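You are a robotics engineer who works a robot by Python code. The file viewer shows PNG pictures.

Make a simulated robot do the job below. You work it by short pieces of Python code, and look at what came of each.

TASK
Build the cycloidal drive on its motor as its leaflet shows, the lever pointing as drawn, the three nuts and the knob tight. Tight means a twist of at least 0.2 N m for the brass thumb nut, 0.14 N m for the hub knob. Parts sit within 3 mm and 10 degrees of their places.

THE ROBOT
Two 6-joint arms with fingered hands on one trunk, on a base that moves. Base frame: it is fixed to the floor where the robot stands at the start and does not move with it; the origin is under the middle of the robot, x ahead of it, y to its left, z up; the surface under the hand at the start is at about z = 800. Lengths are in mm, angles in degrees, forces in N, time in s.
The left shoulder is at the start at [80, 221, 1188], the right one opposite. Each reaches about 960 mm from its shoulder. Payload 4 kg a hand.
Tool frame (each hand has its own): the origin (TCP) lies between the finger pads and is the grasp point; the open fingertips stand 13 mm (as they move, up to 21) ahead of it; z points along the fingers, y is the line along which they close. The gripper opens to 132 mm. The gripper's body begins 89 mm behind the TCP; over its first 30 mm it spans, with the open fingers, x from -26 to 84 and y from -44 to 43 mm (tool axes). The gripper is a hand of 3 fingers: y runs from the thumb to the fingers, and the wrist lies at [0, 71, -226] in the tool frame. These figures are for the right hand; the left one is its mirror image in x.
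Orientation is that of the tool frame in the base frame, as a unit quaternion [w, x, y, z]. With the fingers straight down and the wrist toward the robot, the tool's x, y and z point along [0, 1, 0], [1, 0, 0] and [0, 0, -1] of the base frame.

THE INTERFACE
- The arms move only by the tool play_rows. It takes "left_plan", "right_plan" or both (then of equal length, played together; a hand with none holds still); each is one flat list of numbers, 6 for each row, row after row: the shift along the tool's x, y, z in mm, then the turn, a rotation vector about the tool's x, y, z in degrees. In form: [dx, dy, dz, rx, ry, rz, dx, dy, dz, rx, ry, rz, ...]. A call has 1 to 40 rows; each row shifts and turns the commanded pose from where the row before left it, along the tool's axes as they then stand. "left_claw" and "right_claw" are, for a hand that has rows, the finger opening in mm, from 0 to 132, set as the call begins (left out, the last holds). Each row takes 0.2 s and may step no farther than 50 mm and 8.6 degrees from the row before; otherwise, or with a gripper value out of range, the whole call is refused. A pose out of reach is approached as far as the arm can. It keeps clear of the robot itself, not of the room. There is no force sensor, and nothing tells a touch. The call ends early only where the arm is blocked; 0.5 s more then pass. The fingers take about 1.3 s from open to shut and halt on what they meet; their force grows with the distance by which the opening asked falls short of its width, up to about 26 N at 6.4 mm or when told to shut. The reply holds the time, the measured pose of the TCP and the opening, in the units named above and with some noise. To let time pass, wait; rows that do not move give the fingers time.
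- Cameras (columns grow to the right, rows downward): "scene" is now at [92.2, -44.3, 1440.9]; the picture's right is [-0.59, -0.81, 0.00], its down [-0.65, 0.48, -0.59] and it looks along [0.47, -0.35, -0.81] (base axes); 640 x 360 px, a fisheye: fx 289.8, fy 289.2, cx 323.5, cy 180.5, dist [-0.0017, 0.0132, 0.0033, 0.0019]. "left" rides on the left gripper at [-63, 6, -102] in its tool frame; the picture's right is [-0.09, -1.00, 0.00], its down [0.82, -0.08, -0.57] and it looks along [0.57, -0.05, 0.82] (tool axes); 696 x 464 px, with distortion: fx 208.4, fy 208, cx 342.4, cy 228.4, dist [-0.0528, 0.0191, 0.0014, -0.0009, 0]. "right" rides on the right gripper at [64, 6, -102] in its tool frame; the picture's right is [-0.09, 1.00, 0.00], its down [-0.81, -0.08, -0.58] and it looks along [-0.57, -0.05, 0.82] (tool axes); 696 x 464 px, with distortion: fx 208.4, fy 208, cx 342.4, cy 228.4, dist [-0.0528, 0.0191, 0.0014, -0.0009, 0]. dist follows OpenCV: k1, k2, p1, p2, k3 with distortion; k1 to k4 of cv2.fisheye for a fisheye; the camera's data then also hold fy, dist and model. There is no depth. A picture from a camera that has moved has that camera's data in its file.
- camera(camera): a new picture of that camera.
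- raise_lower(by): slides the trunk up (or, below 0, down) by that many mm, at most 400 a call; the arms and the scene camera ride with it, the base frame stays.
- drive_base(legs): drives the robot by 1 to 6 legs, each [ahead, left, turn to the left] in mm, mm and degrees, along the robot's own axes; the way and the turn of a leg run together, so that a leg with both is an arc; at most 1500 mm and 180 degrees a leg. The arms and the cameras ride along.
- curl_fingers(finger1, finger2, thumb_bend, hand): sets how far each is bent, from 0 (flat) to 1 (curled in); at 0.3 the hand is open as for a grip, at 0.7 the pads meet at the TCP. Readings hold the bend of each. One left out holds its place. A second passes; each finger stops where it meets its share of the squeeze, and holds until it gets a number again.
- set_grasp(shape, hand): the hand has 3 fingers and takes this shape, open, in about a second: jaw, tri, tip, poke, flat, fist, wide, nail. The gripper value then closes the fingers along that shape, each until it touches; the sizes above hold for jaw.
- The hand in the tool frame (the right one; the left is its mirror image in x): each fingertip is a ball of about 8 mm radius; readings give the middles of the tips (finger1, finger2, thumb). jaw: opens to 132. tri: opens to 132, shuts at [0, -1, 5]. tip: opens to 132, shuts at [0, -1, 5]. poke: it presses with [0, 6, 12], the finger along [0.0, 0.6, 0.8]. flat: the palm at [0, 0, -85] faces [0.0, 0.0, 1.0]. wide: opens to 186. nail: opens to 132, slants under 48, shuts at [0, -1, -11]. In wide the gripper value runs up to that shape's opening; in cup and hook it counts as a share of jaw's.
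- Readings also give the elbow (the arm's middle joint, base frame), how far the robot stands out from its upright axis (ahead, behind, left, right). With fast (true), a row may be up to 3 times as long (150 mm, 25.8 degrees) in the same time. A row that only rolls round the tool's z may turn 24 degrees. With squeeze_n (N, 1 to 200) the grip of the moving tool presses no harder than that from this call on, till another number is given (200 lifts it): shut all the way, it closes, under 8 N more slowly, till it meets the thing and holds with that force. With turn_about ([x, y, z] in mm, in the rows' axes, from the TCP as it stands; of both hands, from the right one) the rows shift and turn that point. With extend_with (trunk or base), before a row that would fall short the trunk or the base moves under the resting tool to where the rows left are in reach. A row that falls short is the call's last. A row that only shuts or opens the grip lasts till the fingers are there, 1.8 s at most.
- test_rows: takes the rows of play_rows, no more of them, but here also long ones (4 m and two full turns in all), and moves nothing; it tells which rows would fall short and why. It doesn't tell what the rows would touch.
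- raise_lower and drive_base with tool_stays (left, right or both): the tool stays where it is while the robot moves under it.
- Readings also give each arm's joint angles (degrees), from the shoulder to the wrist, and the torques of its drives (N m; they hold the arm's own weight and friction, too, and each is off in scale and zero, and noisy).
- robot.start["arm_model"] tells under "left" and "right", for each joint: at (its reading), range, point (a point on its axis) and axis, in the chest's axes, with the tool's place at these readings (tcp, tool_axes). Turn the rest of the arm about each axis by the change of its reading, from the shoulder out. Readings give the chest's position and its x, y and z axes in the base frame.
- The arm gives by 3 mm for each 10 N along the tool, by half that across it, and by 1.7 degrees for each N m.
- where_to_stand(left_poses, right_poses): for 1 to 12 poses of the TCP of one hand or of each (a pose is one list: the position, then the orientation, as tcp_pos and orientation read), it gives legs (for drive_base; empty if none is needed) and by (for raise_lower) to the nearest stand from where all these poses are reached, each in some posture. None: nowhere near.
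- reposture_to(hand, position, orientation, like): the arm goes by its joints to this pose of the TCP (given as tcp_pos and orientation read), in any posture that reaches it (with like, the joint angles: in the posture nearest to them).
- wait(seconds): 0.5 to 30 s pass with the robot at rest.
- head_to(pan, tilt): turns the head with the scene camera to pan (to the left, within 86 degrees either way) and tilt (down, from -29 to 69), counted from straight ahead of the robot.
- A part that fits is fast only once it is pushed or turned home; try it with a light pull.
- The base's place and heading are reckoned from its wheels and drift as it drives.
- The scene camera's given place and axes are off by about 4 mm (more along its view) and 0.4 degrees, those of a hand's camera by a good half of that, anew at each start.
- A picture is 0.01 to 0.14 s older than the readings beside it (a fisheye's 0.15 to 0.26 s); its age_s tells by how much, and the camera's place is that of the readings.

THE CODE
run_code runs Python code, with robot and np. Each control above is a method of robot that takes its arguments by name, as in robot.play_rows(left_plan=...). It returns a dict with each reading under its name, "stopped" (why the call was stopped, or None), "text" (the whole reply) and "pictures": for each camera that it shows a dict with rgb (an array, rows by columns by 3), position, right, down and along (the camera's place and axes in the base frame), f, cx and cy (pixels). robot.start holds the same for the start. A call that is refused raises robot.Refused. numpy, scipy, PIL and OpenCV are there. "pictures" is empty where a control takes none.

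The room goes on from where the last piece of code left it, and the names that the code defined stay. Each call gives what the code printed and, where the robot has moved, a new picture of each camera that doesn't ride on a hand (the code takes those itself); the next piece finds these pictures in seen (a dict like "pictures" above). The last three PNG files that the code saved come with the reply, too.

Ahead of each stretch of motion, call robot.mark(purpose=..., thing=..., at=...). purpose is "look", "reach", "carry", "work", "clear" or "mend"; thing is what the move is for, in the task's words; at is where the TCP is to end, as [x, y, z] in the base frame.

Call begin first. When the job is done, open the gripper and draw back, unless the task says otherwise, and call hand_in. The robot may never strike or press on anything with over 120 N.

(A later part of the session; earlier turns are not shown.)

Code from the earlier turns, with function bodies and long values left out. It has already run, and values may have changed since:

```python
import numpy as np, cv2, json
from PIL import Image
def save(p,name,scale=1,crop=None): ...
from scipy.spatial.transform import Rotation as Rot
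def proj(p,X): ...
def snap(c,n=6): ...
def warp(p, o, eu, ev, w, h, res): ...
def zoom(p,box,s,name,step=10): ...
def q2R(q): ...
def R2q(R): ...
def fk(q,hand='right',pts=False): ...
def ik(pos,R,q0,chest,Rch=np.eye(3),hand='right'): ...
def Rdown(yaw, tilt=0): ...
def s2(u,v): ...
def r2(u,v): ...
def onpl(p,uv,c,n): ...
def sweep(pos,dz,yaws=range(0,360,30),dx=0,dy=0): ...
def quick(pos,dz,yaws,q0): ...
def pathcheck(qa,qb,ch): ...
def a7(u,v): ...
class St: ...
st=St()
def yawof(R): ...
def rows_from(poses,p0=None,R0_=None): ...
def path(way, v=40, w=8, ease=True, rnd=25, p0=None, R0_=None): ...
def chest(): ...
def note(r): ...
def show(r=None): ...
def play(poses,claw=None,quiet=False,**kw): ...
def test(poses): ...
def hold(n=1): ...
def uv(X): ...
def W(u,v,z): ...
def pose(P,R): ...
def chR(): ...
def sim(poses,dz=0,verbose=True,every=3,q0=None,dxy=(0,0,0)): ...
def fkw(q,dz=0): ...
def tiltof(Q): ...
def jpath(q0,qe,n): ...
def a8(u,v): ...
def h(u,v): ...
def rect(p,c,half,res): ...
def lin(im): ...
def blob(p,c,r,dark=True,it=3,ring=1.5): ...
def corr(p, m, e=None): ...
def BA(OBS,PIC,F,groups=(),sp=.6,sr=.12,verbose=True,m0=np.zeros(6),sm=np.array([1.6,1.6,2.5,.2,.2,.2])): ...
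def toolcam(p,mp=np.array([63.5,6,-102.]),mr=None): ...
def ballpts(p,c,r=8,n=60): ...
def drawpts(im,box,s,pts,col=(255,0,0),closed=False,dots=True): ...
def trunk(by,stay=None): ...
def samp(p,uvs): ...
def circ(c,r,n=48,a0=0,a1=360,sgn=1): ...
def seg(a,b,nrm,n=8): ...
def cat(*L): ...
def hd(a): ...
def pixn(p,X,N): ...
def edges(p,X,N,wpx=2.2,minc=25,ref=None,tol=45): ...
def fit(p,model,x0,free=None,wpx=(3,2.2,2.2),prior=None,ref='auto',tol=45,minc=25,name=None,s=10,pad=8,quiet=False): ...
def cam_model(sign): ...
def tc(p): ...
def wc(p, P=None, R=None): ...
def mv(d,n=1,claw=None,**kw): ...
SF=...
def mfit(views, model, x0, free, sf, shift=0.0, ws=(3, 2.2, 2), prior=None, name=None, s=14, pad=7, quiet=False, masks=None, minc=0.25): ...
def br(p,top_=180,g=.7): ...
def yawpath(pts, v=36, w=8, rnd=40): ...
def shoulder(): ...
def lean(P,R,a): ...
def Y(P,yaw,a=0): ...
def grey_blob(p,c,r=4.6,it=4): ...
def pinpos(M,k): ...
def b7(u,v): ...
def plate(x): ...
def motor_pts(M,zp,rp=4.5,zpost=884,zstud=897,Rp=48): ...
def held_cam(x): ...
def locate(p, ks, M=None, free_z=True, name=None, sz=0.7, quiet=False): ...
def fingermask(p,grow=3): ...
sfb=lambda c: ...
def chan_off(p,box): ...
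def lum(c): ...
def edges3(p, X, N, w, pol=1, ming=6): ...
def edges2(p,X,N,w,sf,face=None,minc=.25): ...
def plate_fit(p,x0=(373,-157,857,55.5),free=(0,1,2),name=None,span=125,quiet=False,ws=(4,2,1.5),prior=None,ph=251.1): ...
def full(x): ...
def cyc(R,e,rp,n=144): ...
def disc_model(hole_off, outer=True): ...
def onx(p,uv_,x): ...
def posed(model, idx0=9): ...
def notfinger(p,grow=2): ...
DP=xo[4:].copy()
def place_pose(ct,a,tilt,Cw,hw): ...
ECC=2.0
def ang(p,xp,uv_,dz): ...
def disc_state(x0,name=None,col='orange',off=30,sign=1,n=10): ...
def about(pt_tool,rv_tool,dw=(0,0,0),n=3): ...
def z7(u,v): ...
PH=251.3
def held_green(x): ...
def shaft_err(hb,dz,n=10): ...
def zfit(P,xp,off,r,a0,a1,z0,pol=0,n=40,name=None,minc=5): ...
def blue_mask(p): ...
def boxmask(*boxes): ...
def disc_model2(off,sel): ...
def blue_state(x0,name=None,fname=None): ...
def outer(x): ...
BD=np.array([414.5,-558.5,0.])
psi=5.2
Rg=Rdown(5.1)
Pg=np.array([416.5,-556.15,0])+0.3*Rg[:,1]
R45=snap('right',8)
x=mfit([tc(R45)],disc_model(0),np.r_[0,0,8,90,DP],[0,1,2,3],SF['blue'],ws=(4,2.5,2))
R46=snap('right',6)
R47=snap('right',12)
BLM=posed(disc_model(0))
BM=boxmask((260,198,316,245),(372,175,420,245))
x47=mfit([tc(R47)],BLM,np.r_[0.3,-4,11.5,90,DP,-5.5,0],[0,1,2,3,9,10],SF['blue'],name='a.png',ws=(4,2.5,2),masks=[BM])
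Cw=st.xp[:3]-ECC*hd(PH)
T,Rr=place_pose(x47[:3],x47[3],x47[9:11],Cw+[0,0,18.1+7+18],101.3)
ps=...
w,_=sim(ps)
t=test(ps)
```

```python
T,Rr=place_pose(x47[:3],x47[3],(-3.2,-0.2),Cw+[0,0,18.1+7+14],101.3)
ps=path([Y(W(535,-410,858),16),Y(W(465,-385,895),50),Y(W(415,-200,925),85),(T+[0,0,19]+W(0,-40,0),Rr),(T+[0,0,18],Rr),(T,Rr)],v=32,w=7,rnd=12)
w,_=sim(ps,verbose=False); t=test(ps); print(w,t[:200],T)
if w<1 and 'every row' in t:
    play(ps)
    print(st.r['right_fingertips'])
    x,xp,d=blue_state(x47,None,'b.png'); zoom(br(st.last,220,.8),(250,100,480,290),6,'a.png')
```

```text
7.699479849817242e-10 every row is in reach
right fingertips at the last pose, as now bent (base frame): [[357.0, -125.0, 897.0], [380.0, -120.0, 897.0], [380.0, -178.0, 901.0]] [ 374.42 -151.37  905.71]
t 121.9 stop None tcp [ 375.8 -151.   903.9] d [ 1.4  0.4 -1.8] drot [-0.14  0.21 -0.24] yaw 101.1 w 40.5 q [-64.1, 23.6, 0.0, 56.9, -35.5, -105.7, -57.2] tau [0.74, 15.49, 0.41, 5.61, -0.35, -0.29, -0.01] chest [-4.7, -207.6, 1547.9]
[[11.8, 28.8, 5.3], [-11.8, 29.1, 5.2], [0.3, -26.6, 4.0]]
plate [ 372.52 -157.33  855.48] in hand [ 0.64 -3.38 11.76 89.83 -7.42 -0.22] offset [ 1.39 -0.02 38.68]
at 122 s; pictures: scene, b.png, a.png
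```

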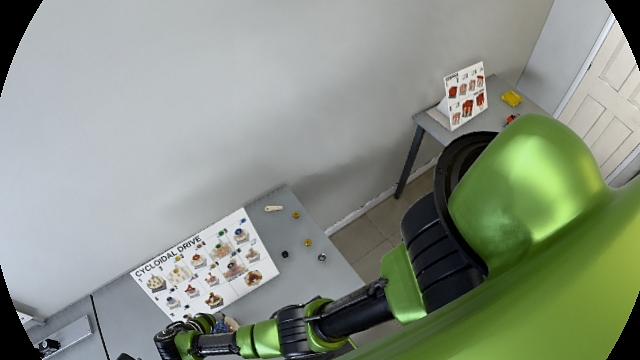

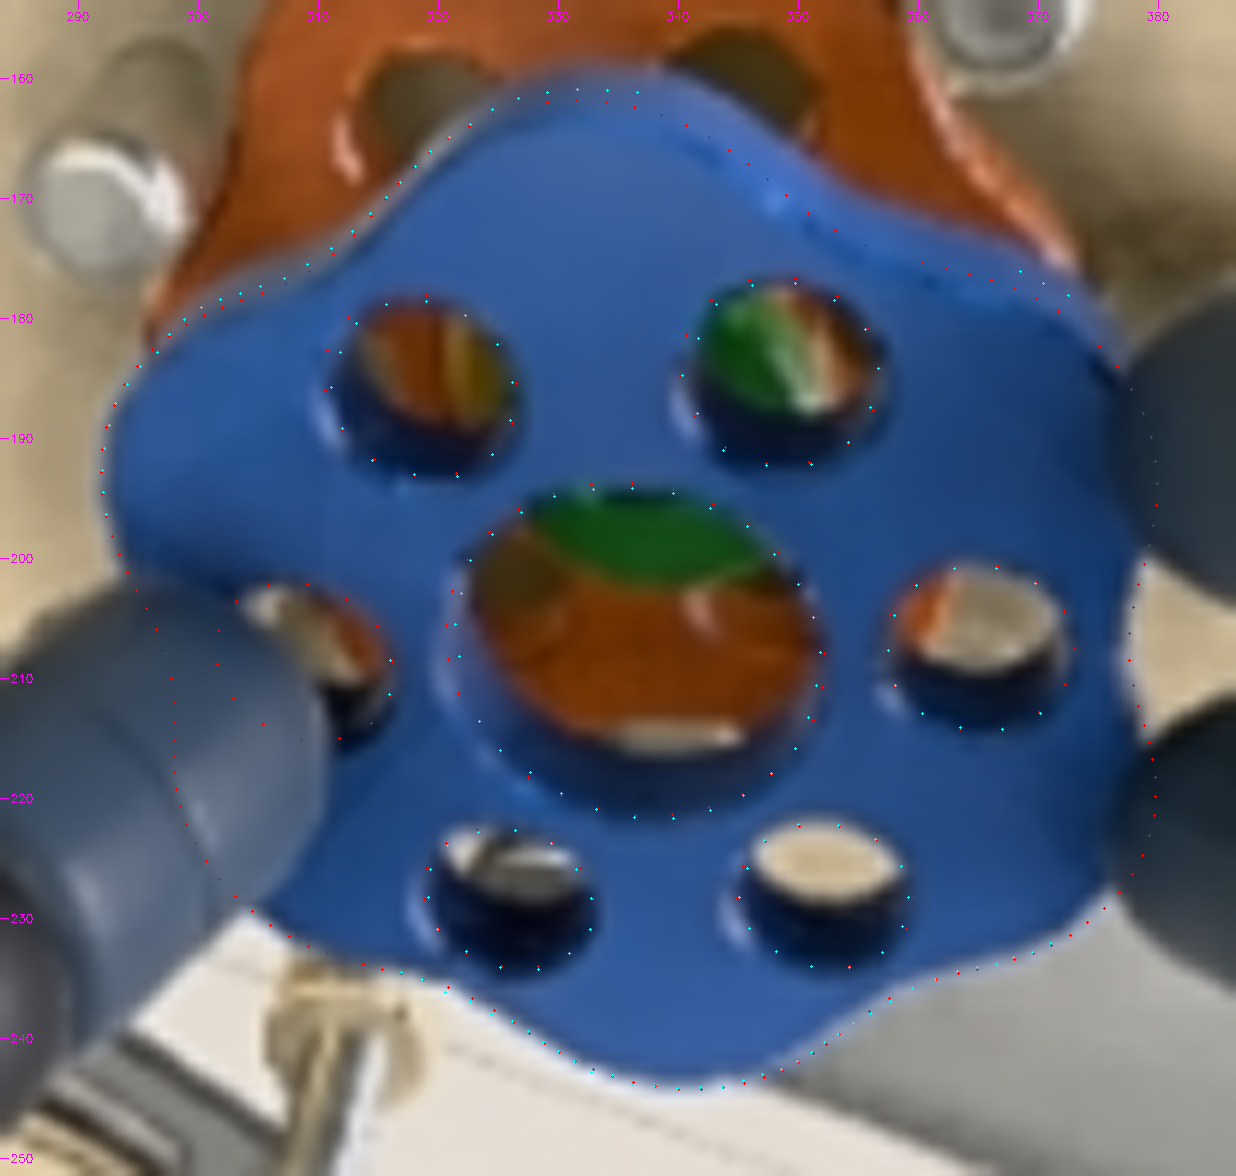

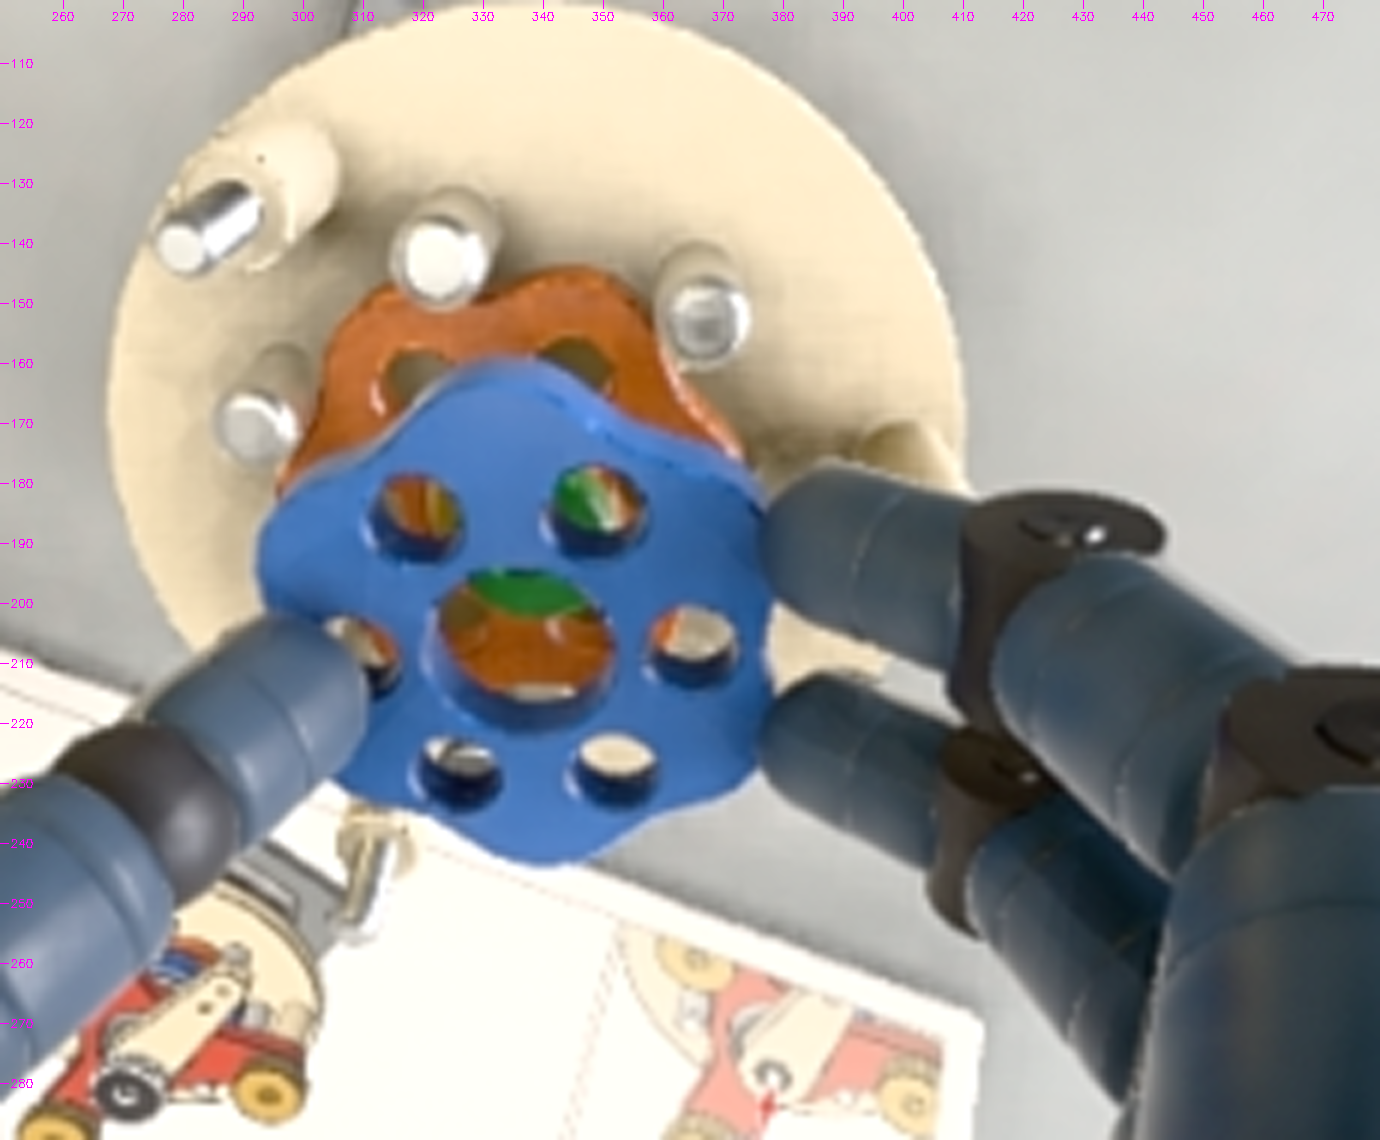

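```python
P48=wc(st.last); R48=st.last
print(ang(P48,xp,(279.5,140.7),39.4),ang(P48,xp,(322.8,143),18.1),ang(P48,xp,(367,153.2),18.1),ang(P48,xp,(291.3,171.5),18.1))
def disc_world(x,dz=7):
    Rd=Rot.from_rotvec(np.radians([x[9],x[10],0])).as_matrix(); c=st.p+st.R@(x[:3]+Rd@[0,0,dz]); n=st.R@Rd@[0,0,1.]; h=st.R@Rd@hd(x[3])
    return c,n,np.degrees(np.arctan2(h[1],h[0]))
c,n,h=disc_world(x); print('bottom centre - target',c-(xp[:3]-ECC*hd(PH)),n,h)
dd=-(c-(xp[:3]-ECC*hd(PH))); dd[2]=0
print('stud in tool after the correction',st.R.T@(xp[:3]+47*hd(PH+210)+[0,0,39.4]-st.p-dd))
xo=mfit([P48],disc_model(30),np.r_[xp[:3]+ECC*hd(PH)+[0,0,9],PH,DP],[0,1,3],SF['orange'],masks=[lambda u:(u[:,1]<160)|((u[:,1]<176)&((u[:,0]<312)|(u[:,0]>358)))],ws=(3,2),name='a.png'); print(xo[:3]-xp[:3],ECC*hd(PH))
```

```text
(np.float64(47.28), np.float64(221.88)) (np.float64(33.4), np.float64(199.62)) (np.float64(33.25), np.float64(149.25)) (np.float64(33.27), np.float64(251.66))
bottom centre - target [ 1.29  0.49 31.7 ] [-0.01  0.07 -1.  ] 101.53294803913596
stud in tool after the correction [ 1.58 42.29  8.49]
fit [ 372.26 -158.43  864.48  251.02    5.46    1.88   18.      4.89   10.03] sd [0.07 0.14 0.05] n [1] med 0.0
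[-0.26 -1.1   9.  ] [-0.64 -1.89  0.  ]
at 122 s; pictures: a.png
```

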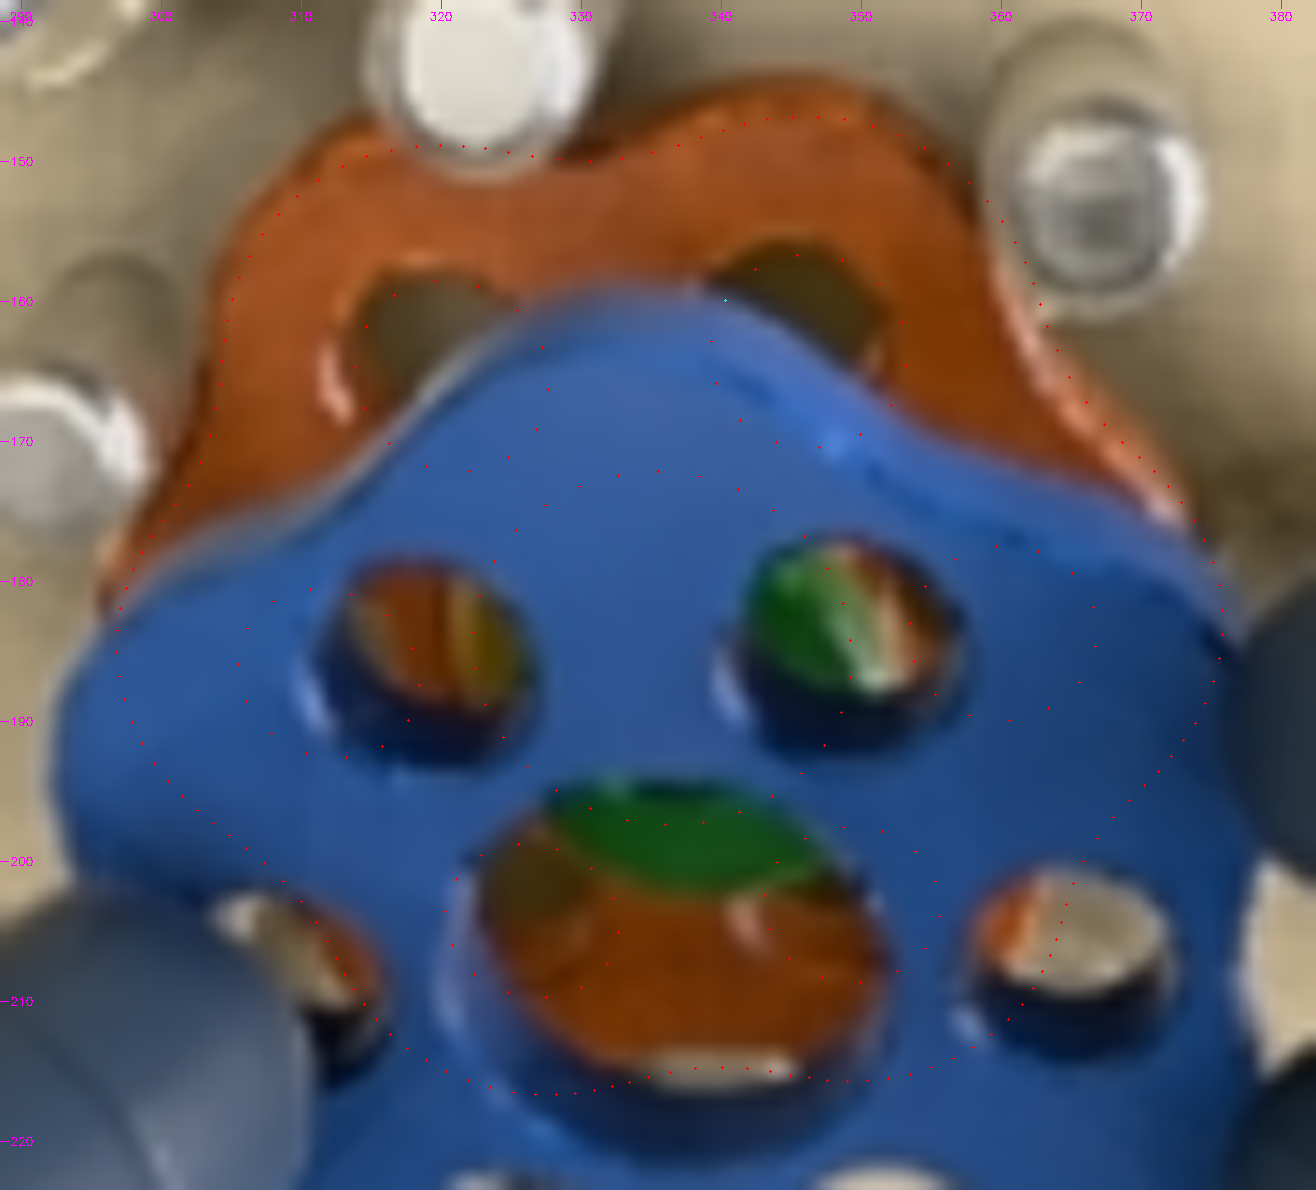

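```python
def turn_about(cw,deg,dw):
    Rz=Rot.from_rotvec([0,0,np.radians(deg)]).as_matrix(); return (cw+Rz@(st.p-cw)+np.array(dw,float),Rz@st.R)
T1,R1=turn_about(c,0.8,[-1.29,-0.49,0])
play([(T1+[0,0,-1],R1),(T1+[0,0,-4],R1),(T1+[0,0,-7.5],R1),(T1+[0,0,-10.5],R1)])
def bs(name='a.png'):
    global x,xp,c
    x,xp,d=blue_state(x,None); c,n,h=disc_world(x); e=c-(xp[:3]-ECC*hd(PH)); print('bottom centre - target',e.round(2),'n',n.round(3),'h',round(h,2),'stud',(st.R.T@(xp[:3]+47*hd(PH+210)+[0,0,39.4]-st.p)).round(1),st.r['right_fingertips'])
    zoom(br(st.last,220,.8),(260,110,460,280),6,name); return e
e=bs()
```

```text
t 122.9 stop None tcp [ 373.4 -152.   893.8] d [ 0.3 -0.1 -1.4] drot [-0.15  0.24  0.11] yaw 102.3 w 40.5 q [-64.3, 23.9, 0.0, 54.7, -35.5, -103.7, -56.8] tau [0.75, 15.19, 0.43, 5.63, -0.38, -0.31, 0.02] chest [-4.8, -206.9, 1548.0]
plate [ 372.27 -157.9   855.38] in hand [ 0.5  -3.33 12.   90.18 -6.45 -0.41] offset [ 0.48  0.12 28.03]
bottom centre - target [ 0.42  0.52 21.04] n [-0.01  0.06 -1.  ] h 102.0 stud [ 1.3 41.2 -1.9] [[11.8, 28.8, 5.3], [-11.8, 29.1, 5.2], [0.3, -26.6, 4.0]]
at 123 s; pictures: scene, a.png
```

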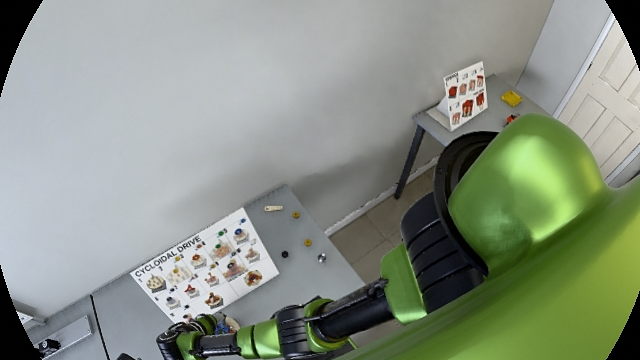

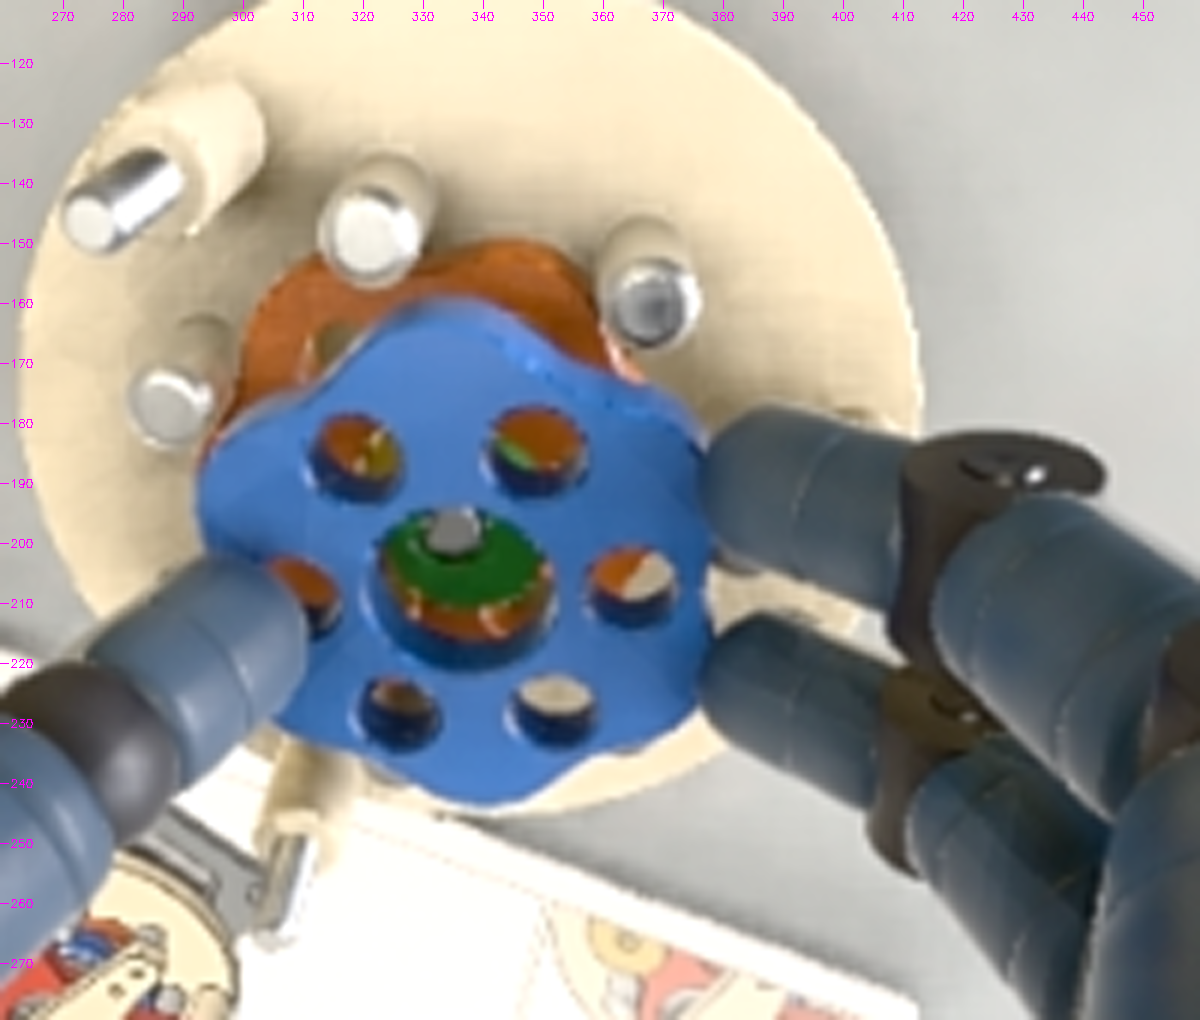

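```python
p0=st.p.copy()+[-0.45,-0.5,0]
play([(p0+[0,0,-0.8],st.R),(p0+[0,0,-2.5],st.R),(p0+[0,0,-4.2],st.R)])
e=bs()
```

```text
t 123.9 stop None tcp [ 372.2 -151.5  890.8] d [-0.4  0.9 -0.2] drot [-0.15  0.24  0.11] yaw 102.3 w 40.5 q [-64.3, 23.9, 0.0, 54.0, -35.4, -103.1, -56.3] tau [0.96, 15.49, 0.65, 4.69, -0.31, -0.14, 0.12] chest [-5.6, -206.7, 1548.3]
plate [ 373.26 -157.97  855.02] in hand [ 0.32 -3.33 12.2  90.12 -6.66 -0.44] offset [-0.78 -0.27 24.  ]
bottom centre - target [-0.84  0.15 17.01] n [-0.01  0.06 -1.  ] h 102.06 stud [-0.1 41.1 -5.7] [[11.8, 28.8, 5.3], [-11.8, 29.1, 5.2], [0.3, -26.6, 4.0]]
at 124 s; pictures: scene, a.png
```

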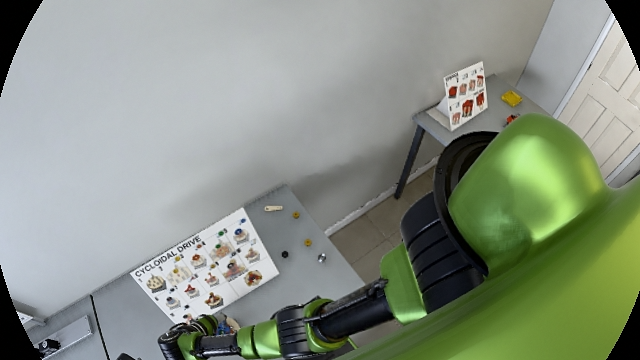

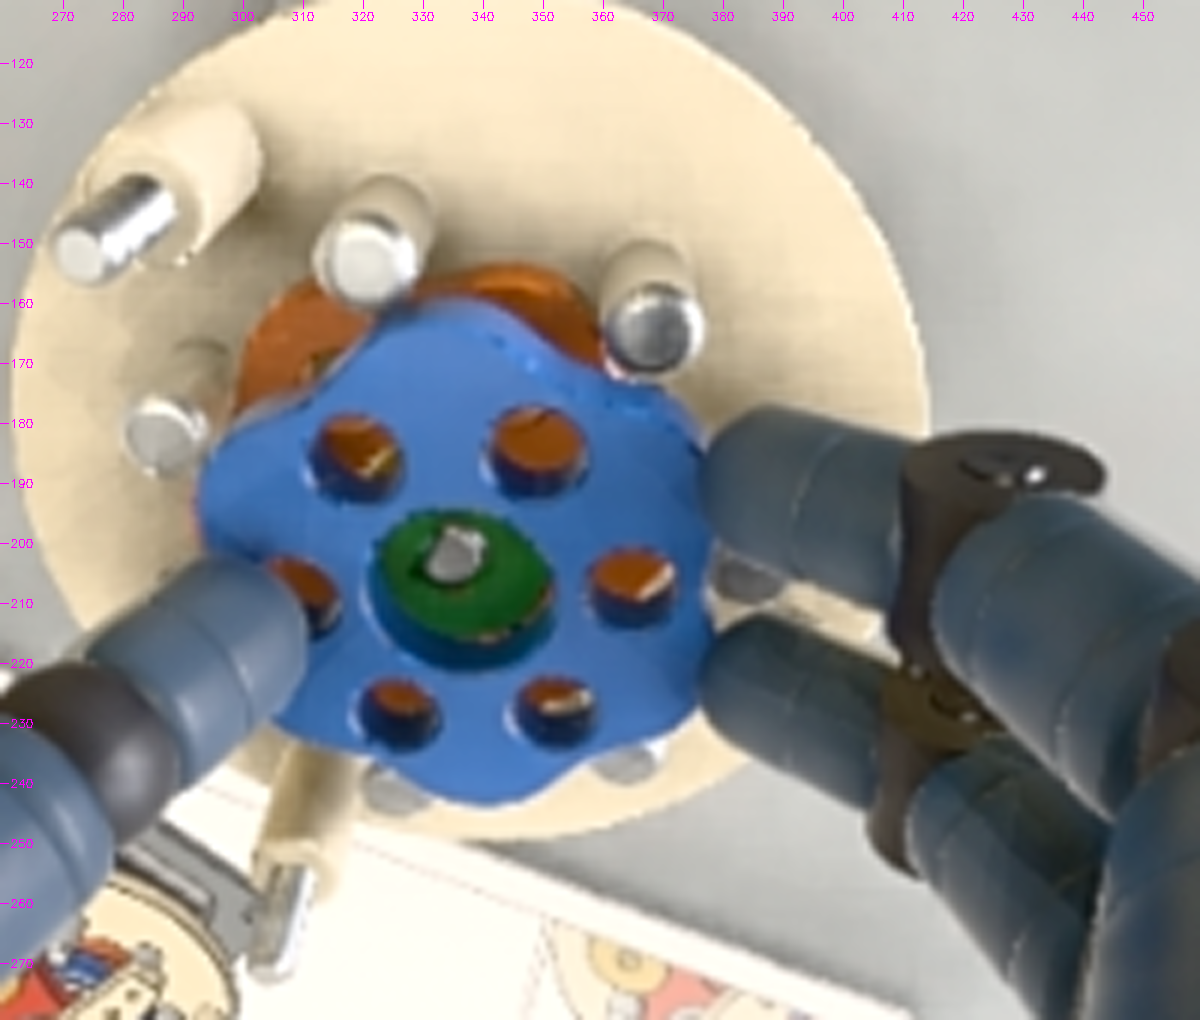

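```python
R49=st.last; P49=wc(R49)
box=np.array((312,185,362,228)); s_=26; im=zoom(br(R49,150,.7),tuple(box),s_,None,step=5)
drawpts(im,box,s_,proj(P49,circ(xp[:3]-2*hd(PH)+[0,0,16],9.6)[0]))
drawpts(im,box,s_,proj(P49,circ(xp[:3]+[0,0,16.8],3,20)[0]),(255,0,255))
Rd=Rot.from_rotvec(np.radians([x[9],x[10],0])).as_matrix()
Xb=circ(np.zeros(3),10.03)[0]
drawpts(im,box,s_,proj(tc(R49),(Xb+[0,0,7])@Rd.T+x[:3]),(255,255,0)); drawpts(im,box,s_,proj(tc(R49),(Xb)@Rd.T+x[:3]),(255,255,255))
Image.fromarray(im).save('a.png')
```

```text
at 124 s; pictures: a.png
```

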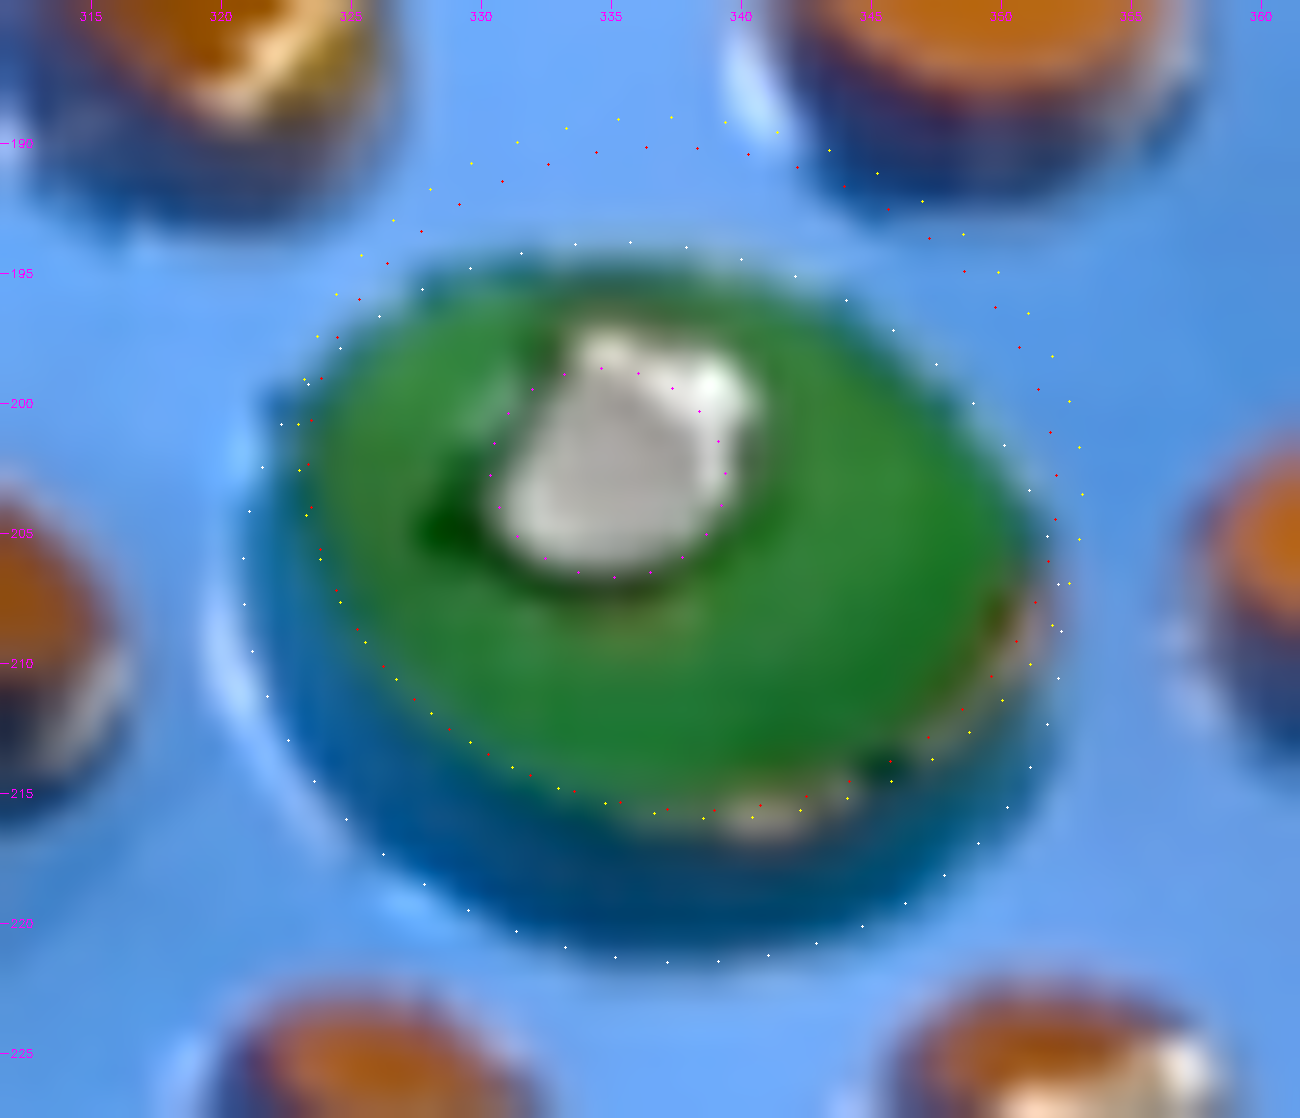

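```python
T1,R1=turn_about(xp[:3]+47*hd(PH+210),0.4,[0.3,-0.1,0])
play([(T1,R1),(T1+[0,0,-1.0],R1),(T1+[0,0,-2.0],R1)])
e=bs()
```

```text
t 124.6 stop None tcp [ 373.9 -150.8  888.5] d [ 0.7  1.6 -0.5] drot [-0.02  0.15 -0.06] yaw 102.5 w 40.7 q [-64.3, 24.1, 0.0, 53.5, -35.4, -102.6, -56.4] tau [0.75, 14.79, 0.47, 4.3, -0.23, 0.02, -0.07] chest [-5.7, -207.0, 1548.3]
plate [ 372.73 -158.54  854.26] in hand [ 0.49 -3.46 12.02 89.98 -6.63 -0.18] offset [ 0.21  0.1  22.95]
bottom centre - target [ 0.12  0.51 15.96] n [-0.01  0.06 -1.  ] h 102.59 stud [ 0.8 40.8 -6.9] [[11.8, 28.8, 5.3], [-11.8, 29.1, 5.2], [0.3, -26.6, 4.0]]
at 125 s; pictures: scene, a.png
```

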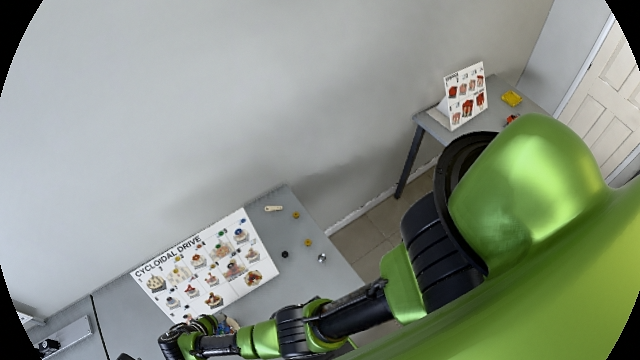

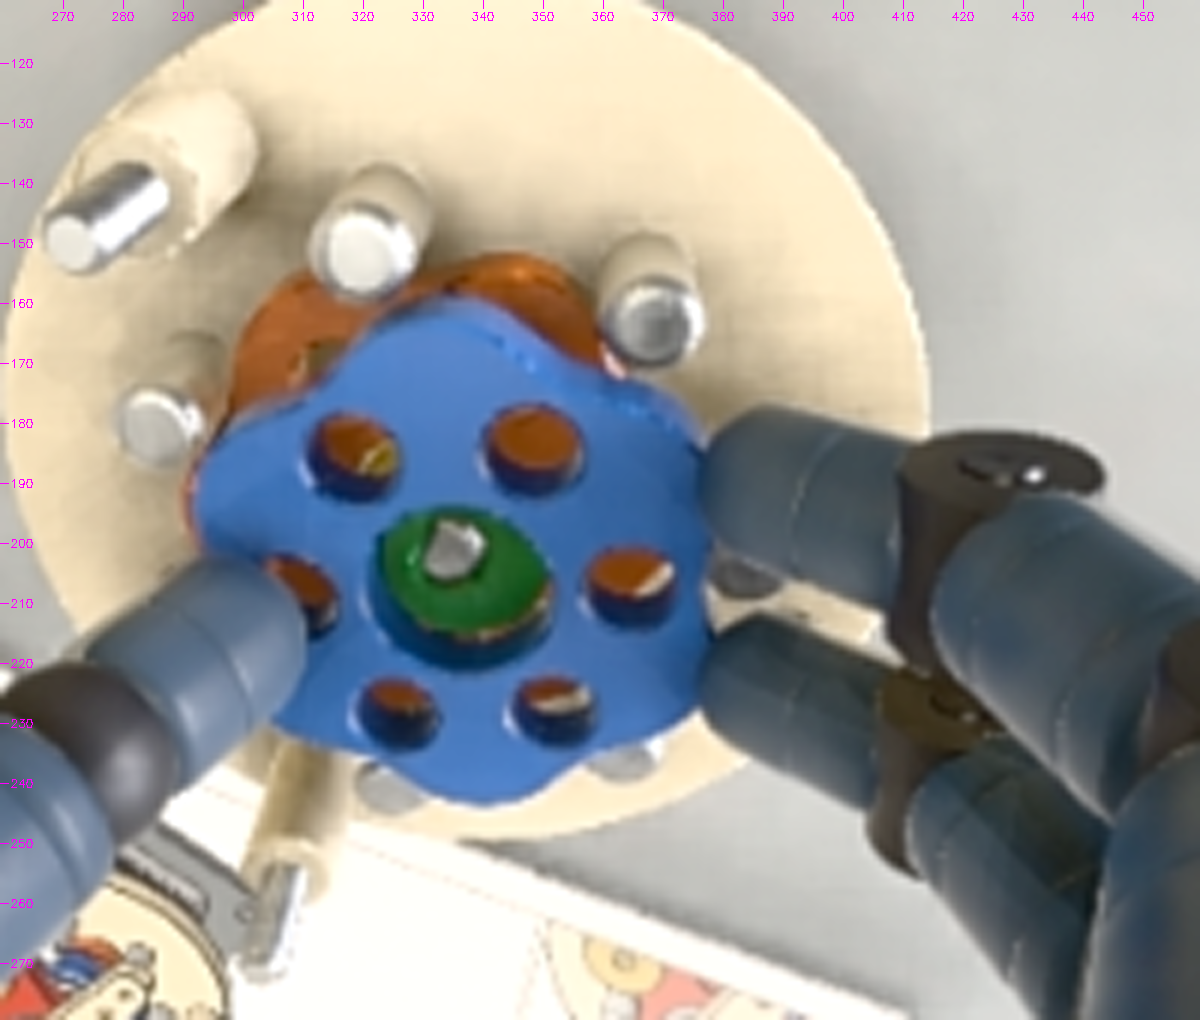

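```python
robot.mark(purpose='clear',thing='blue disc',at=(st.p+[0,0,35]).tolist())
play([(st.p+[0,-0.3,0.8],st.R)],claw=55)
R50=snap('right',14); P50=wc(R50); zoom(br(R50,220,.8),(260,110,460,280),6,'a.png')
xp=plate_fit(P50,x0=st.xp)
xd=mfit([P50],posed(disc_model(0)),np.r_[xp[:3]-ECC*hd(PH)+[0,0,16],101.5,DP,0,0],[0,1,2,3,9,10],SF['blue'],ws=(4,2.5,2),masks=[boxmask((250,198,305,245),(378,170,420,245))],name='b.png')
print('disc - cam centre',xd[:3]-xp[:3]+ECC*hd(PH))
```

```text
t 125.6 stop None tcp [ 373.4 -151.8  887.5] d [ 0.2  0.9 -2.3] drot [-0.16  0.37  0.17] yaw 102.8 w 55.5 q [-64.3, 24.2, 0.0, 53.1, -35.5, -102.4, -56.4] tau [0.32, 16.48, 0.4, 4.8, -0.29, -0.34, 0.0] chest [-5.2, -206.8, 1548.2]
fit [ 372.58 -158.51  856.47   55.  ] sd [0.03 0.03 0.09] n [139] med 0.24
fit [ 373.64 -157.05  871.68  103.37    5.46    1.88   18.      4.89   10.03   -0.09   -0.95] sd [0.08 0.02 0.15 0.11 0.19 0.19] n [231] med 0.19
disc - cam centre [ 0.42 -0.43 15.21]
at 126 s; pictures: scene, a.png, b.png
```

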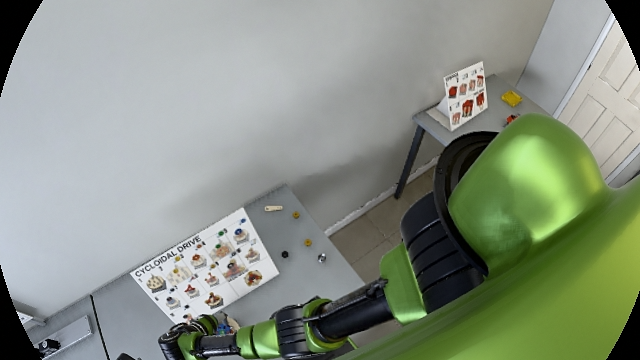

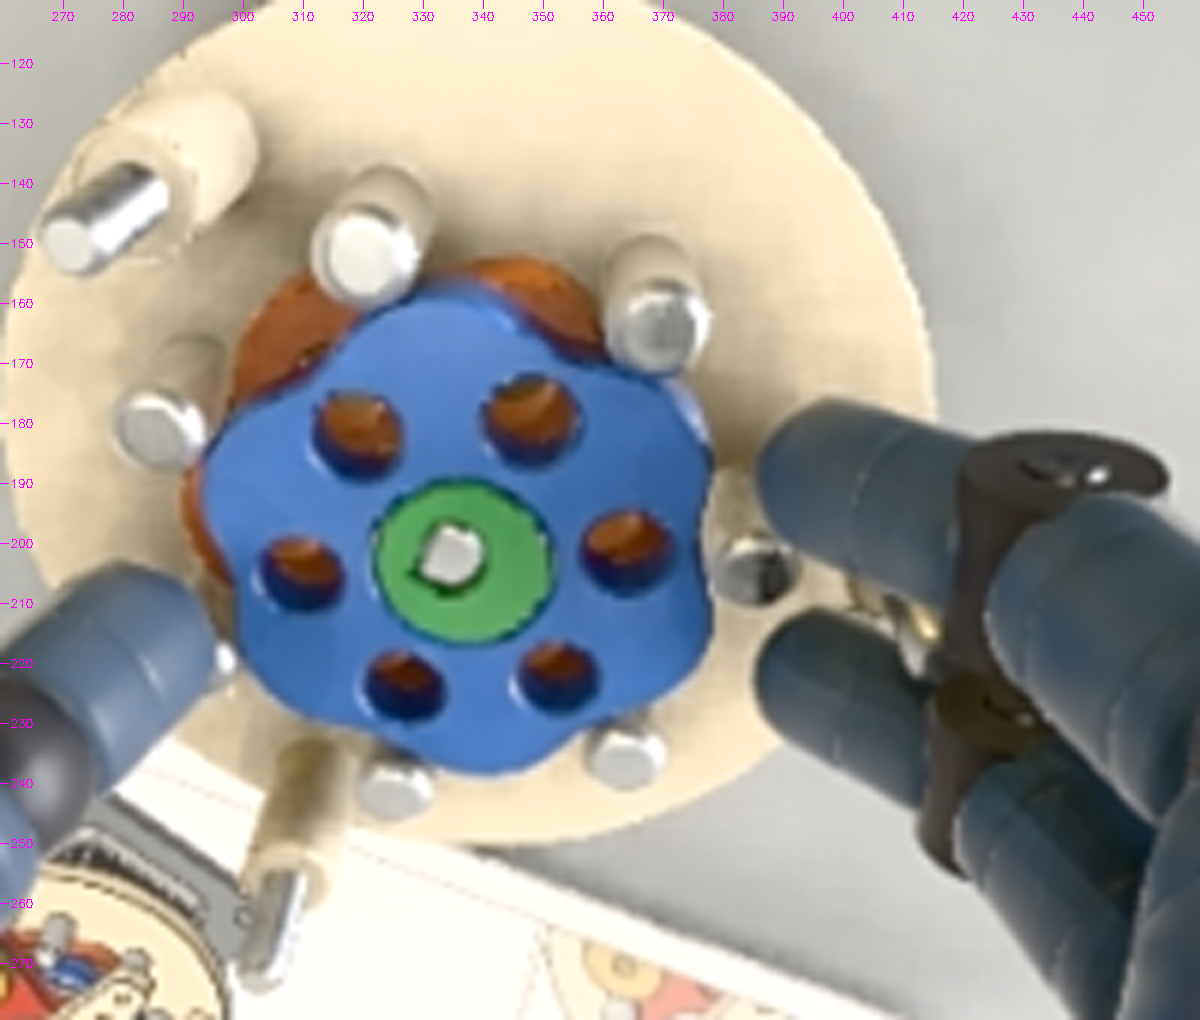

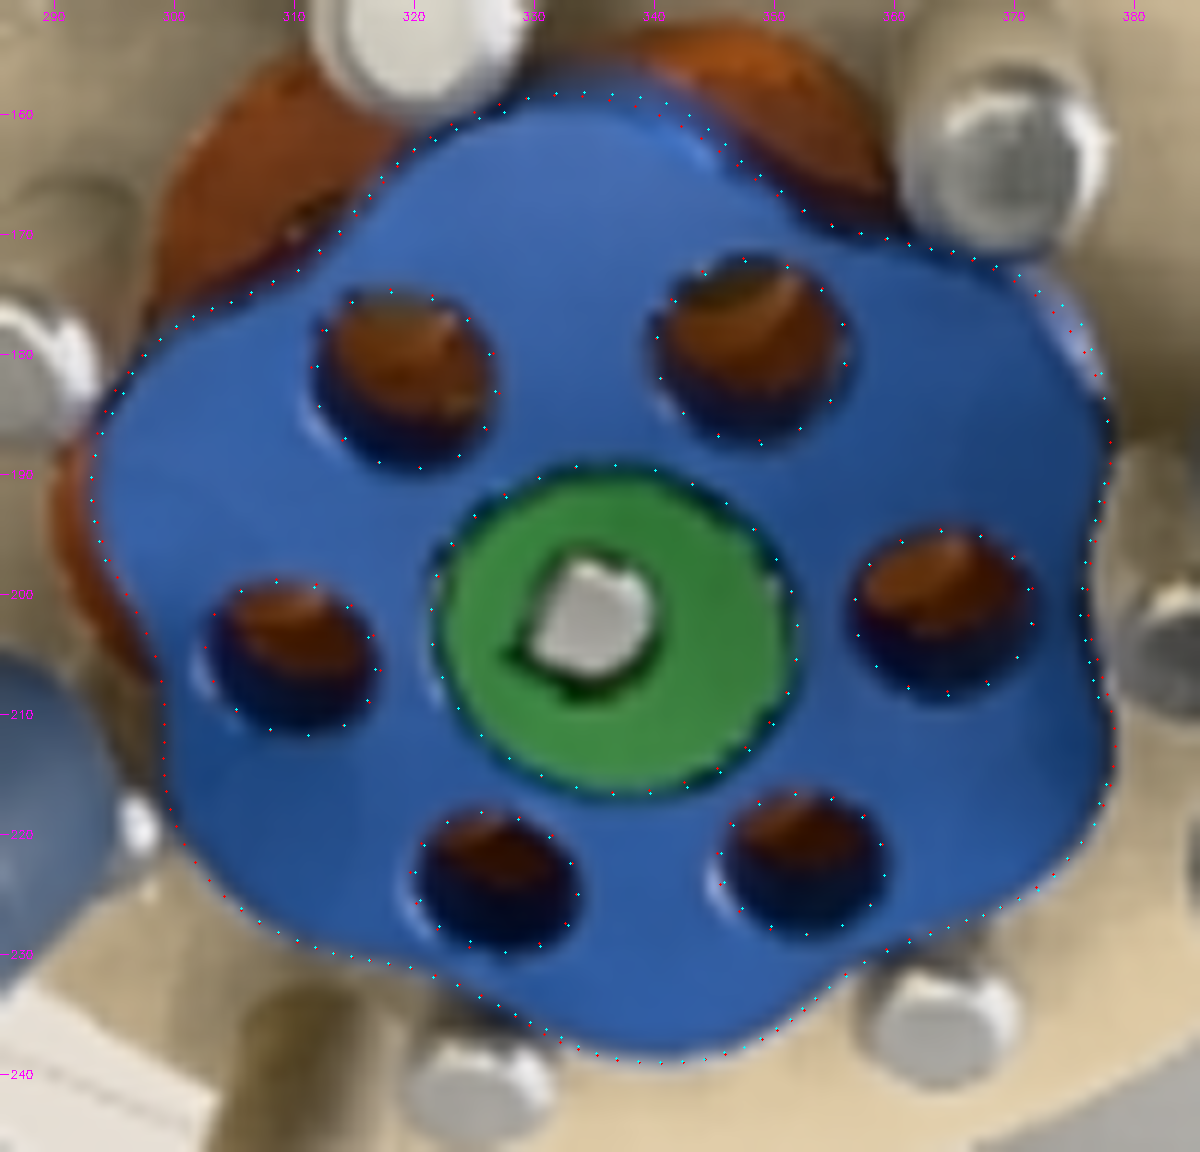

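```python
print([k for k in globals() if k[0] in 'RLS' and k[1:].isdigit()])
ims=[br(globals()[k],200,.8)['rgb'] for k in ('R4','R5','R6','R39')]
Image.fromarray(np.vstack([np.hstack(ims[:2]),np.hstack(ims[2:])])).save('a.png')
for k in ('R4','R5','R6','R39'): print(k,uv(globals()[k]['position']),globals()[k]['along'])
L=snap('left',10); save(br(L,200,.8),'b.png',2); print(uv(L['position']),L['along'])
print(st.r['text'])
```

```text
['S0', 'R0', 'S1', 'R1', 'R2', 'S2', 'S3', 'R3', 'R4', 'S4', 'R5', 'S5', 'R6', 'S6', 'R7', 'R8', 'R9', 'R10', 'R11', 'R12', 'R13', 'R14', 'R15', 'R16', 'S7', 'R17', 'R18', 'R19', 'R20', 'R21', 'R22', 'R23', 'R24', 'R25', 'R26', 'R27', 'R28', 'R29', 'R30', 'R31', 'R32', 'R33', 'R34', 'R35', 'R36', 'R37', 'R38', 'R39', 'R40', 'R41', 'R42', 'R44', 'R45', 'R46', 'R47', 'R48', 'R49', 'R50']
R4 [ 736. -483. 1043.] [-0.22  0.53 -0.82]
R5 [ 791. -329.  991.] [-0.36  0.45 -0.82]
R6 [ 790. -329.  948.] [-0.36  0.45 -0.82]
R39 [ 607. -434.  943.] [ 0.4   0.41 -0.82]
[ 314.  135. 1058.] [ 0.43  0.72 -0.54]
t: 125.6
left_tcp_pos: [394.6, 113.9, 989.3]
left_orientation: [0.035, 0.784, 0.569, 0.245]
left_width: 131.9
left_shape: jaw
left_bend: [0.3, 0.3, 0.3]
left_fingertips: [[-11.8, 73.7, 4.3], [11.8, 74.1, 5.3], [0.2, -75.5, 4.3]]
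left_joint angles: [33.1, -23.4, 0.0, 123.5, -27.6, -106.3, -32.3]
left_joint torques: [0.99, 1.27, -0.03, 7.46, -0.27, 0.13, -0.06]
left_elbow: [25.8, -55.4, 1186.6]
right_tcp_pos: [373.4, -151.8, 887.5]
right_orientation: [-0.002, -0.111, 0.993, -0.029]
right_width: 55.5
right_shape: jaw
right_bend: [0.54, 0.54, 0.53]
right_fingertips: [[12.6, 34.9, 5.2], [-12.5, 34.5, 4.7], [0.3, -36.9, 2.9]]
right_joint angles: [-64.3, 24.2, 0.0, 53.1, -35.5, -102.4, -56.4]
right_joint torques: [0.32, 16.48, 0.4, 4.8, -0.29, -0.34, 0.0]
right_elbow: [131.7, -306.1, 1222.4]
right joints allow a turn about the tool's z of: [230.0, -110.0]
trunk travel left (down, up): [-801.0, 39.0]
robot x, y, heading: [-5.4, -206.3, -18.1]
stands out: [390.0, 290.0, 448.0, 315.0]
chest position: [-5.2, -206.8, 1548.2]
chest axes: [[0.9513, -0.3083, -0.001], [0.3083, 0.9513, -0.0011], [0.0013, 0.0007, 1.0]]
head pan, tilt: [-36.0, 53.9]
at 126 s; pictures: a.png, b.png
```

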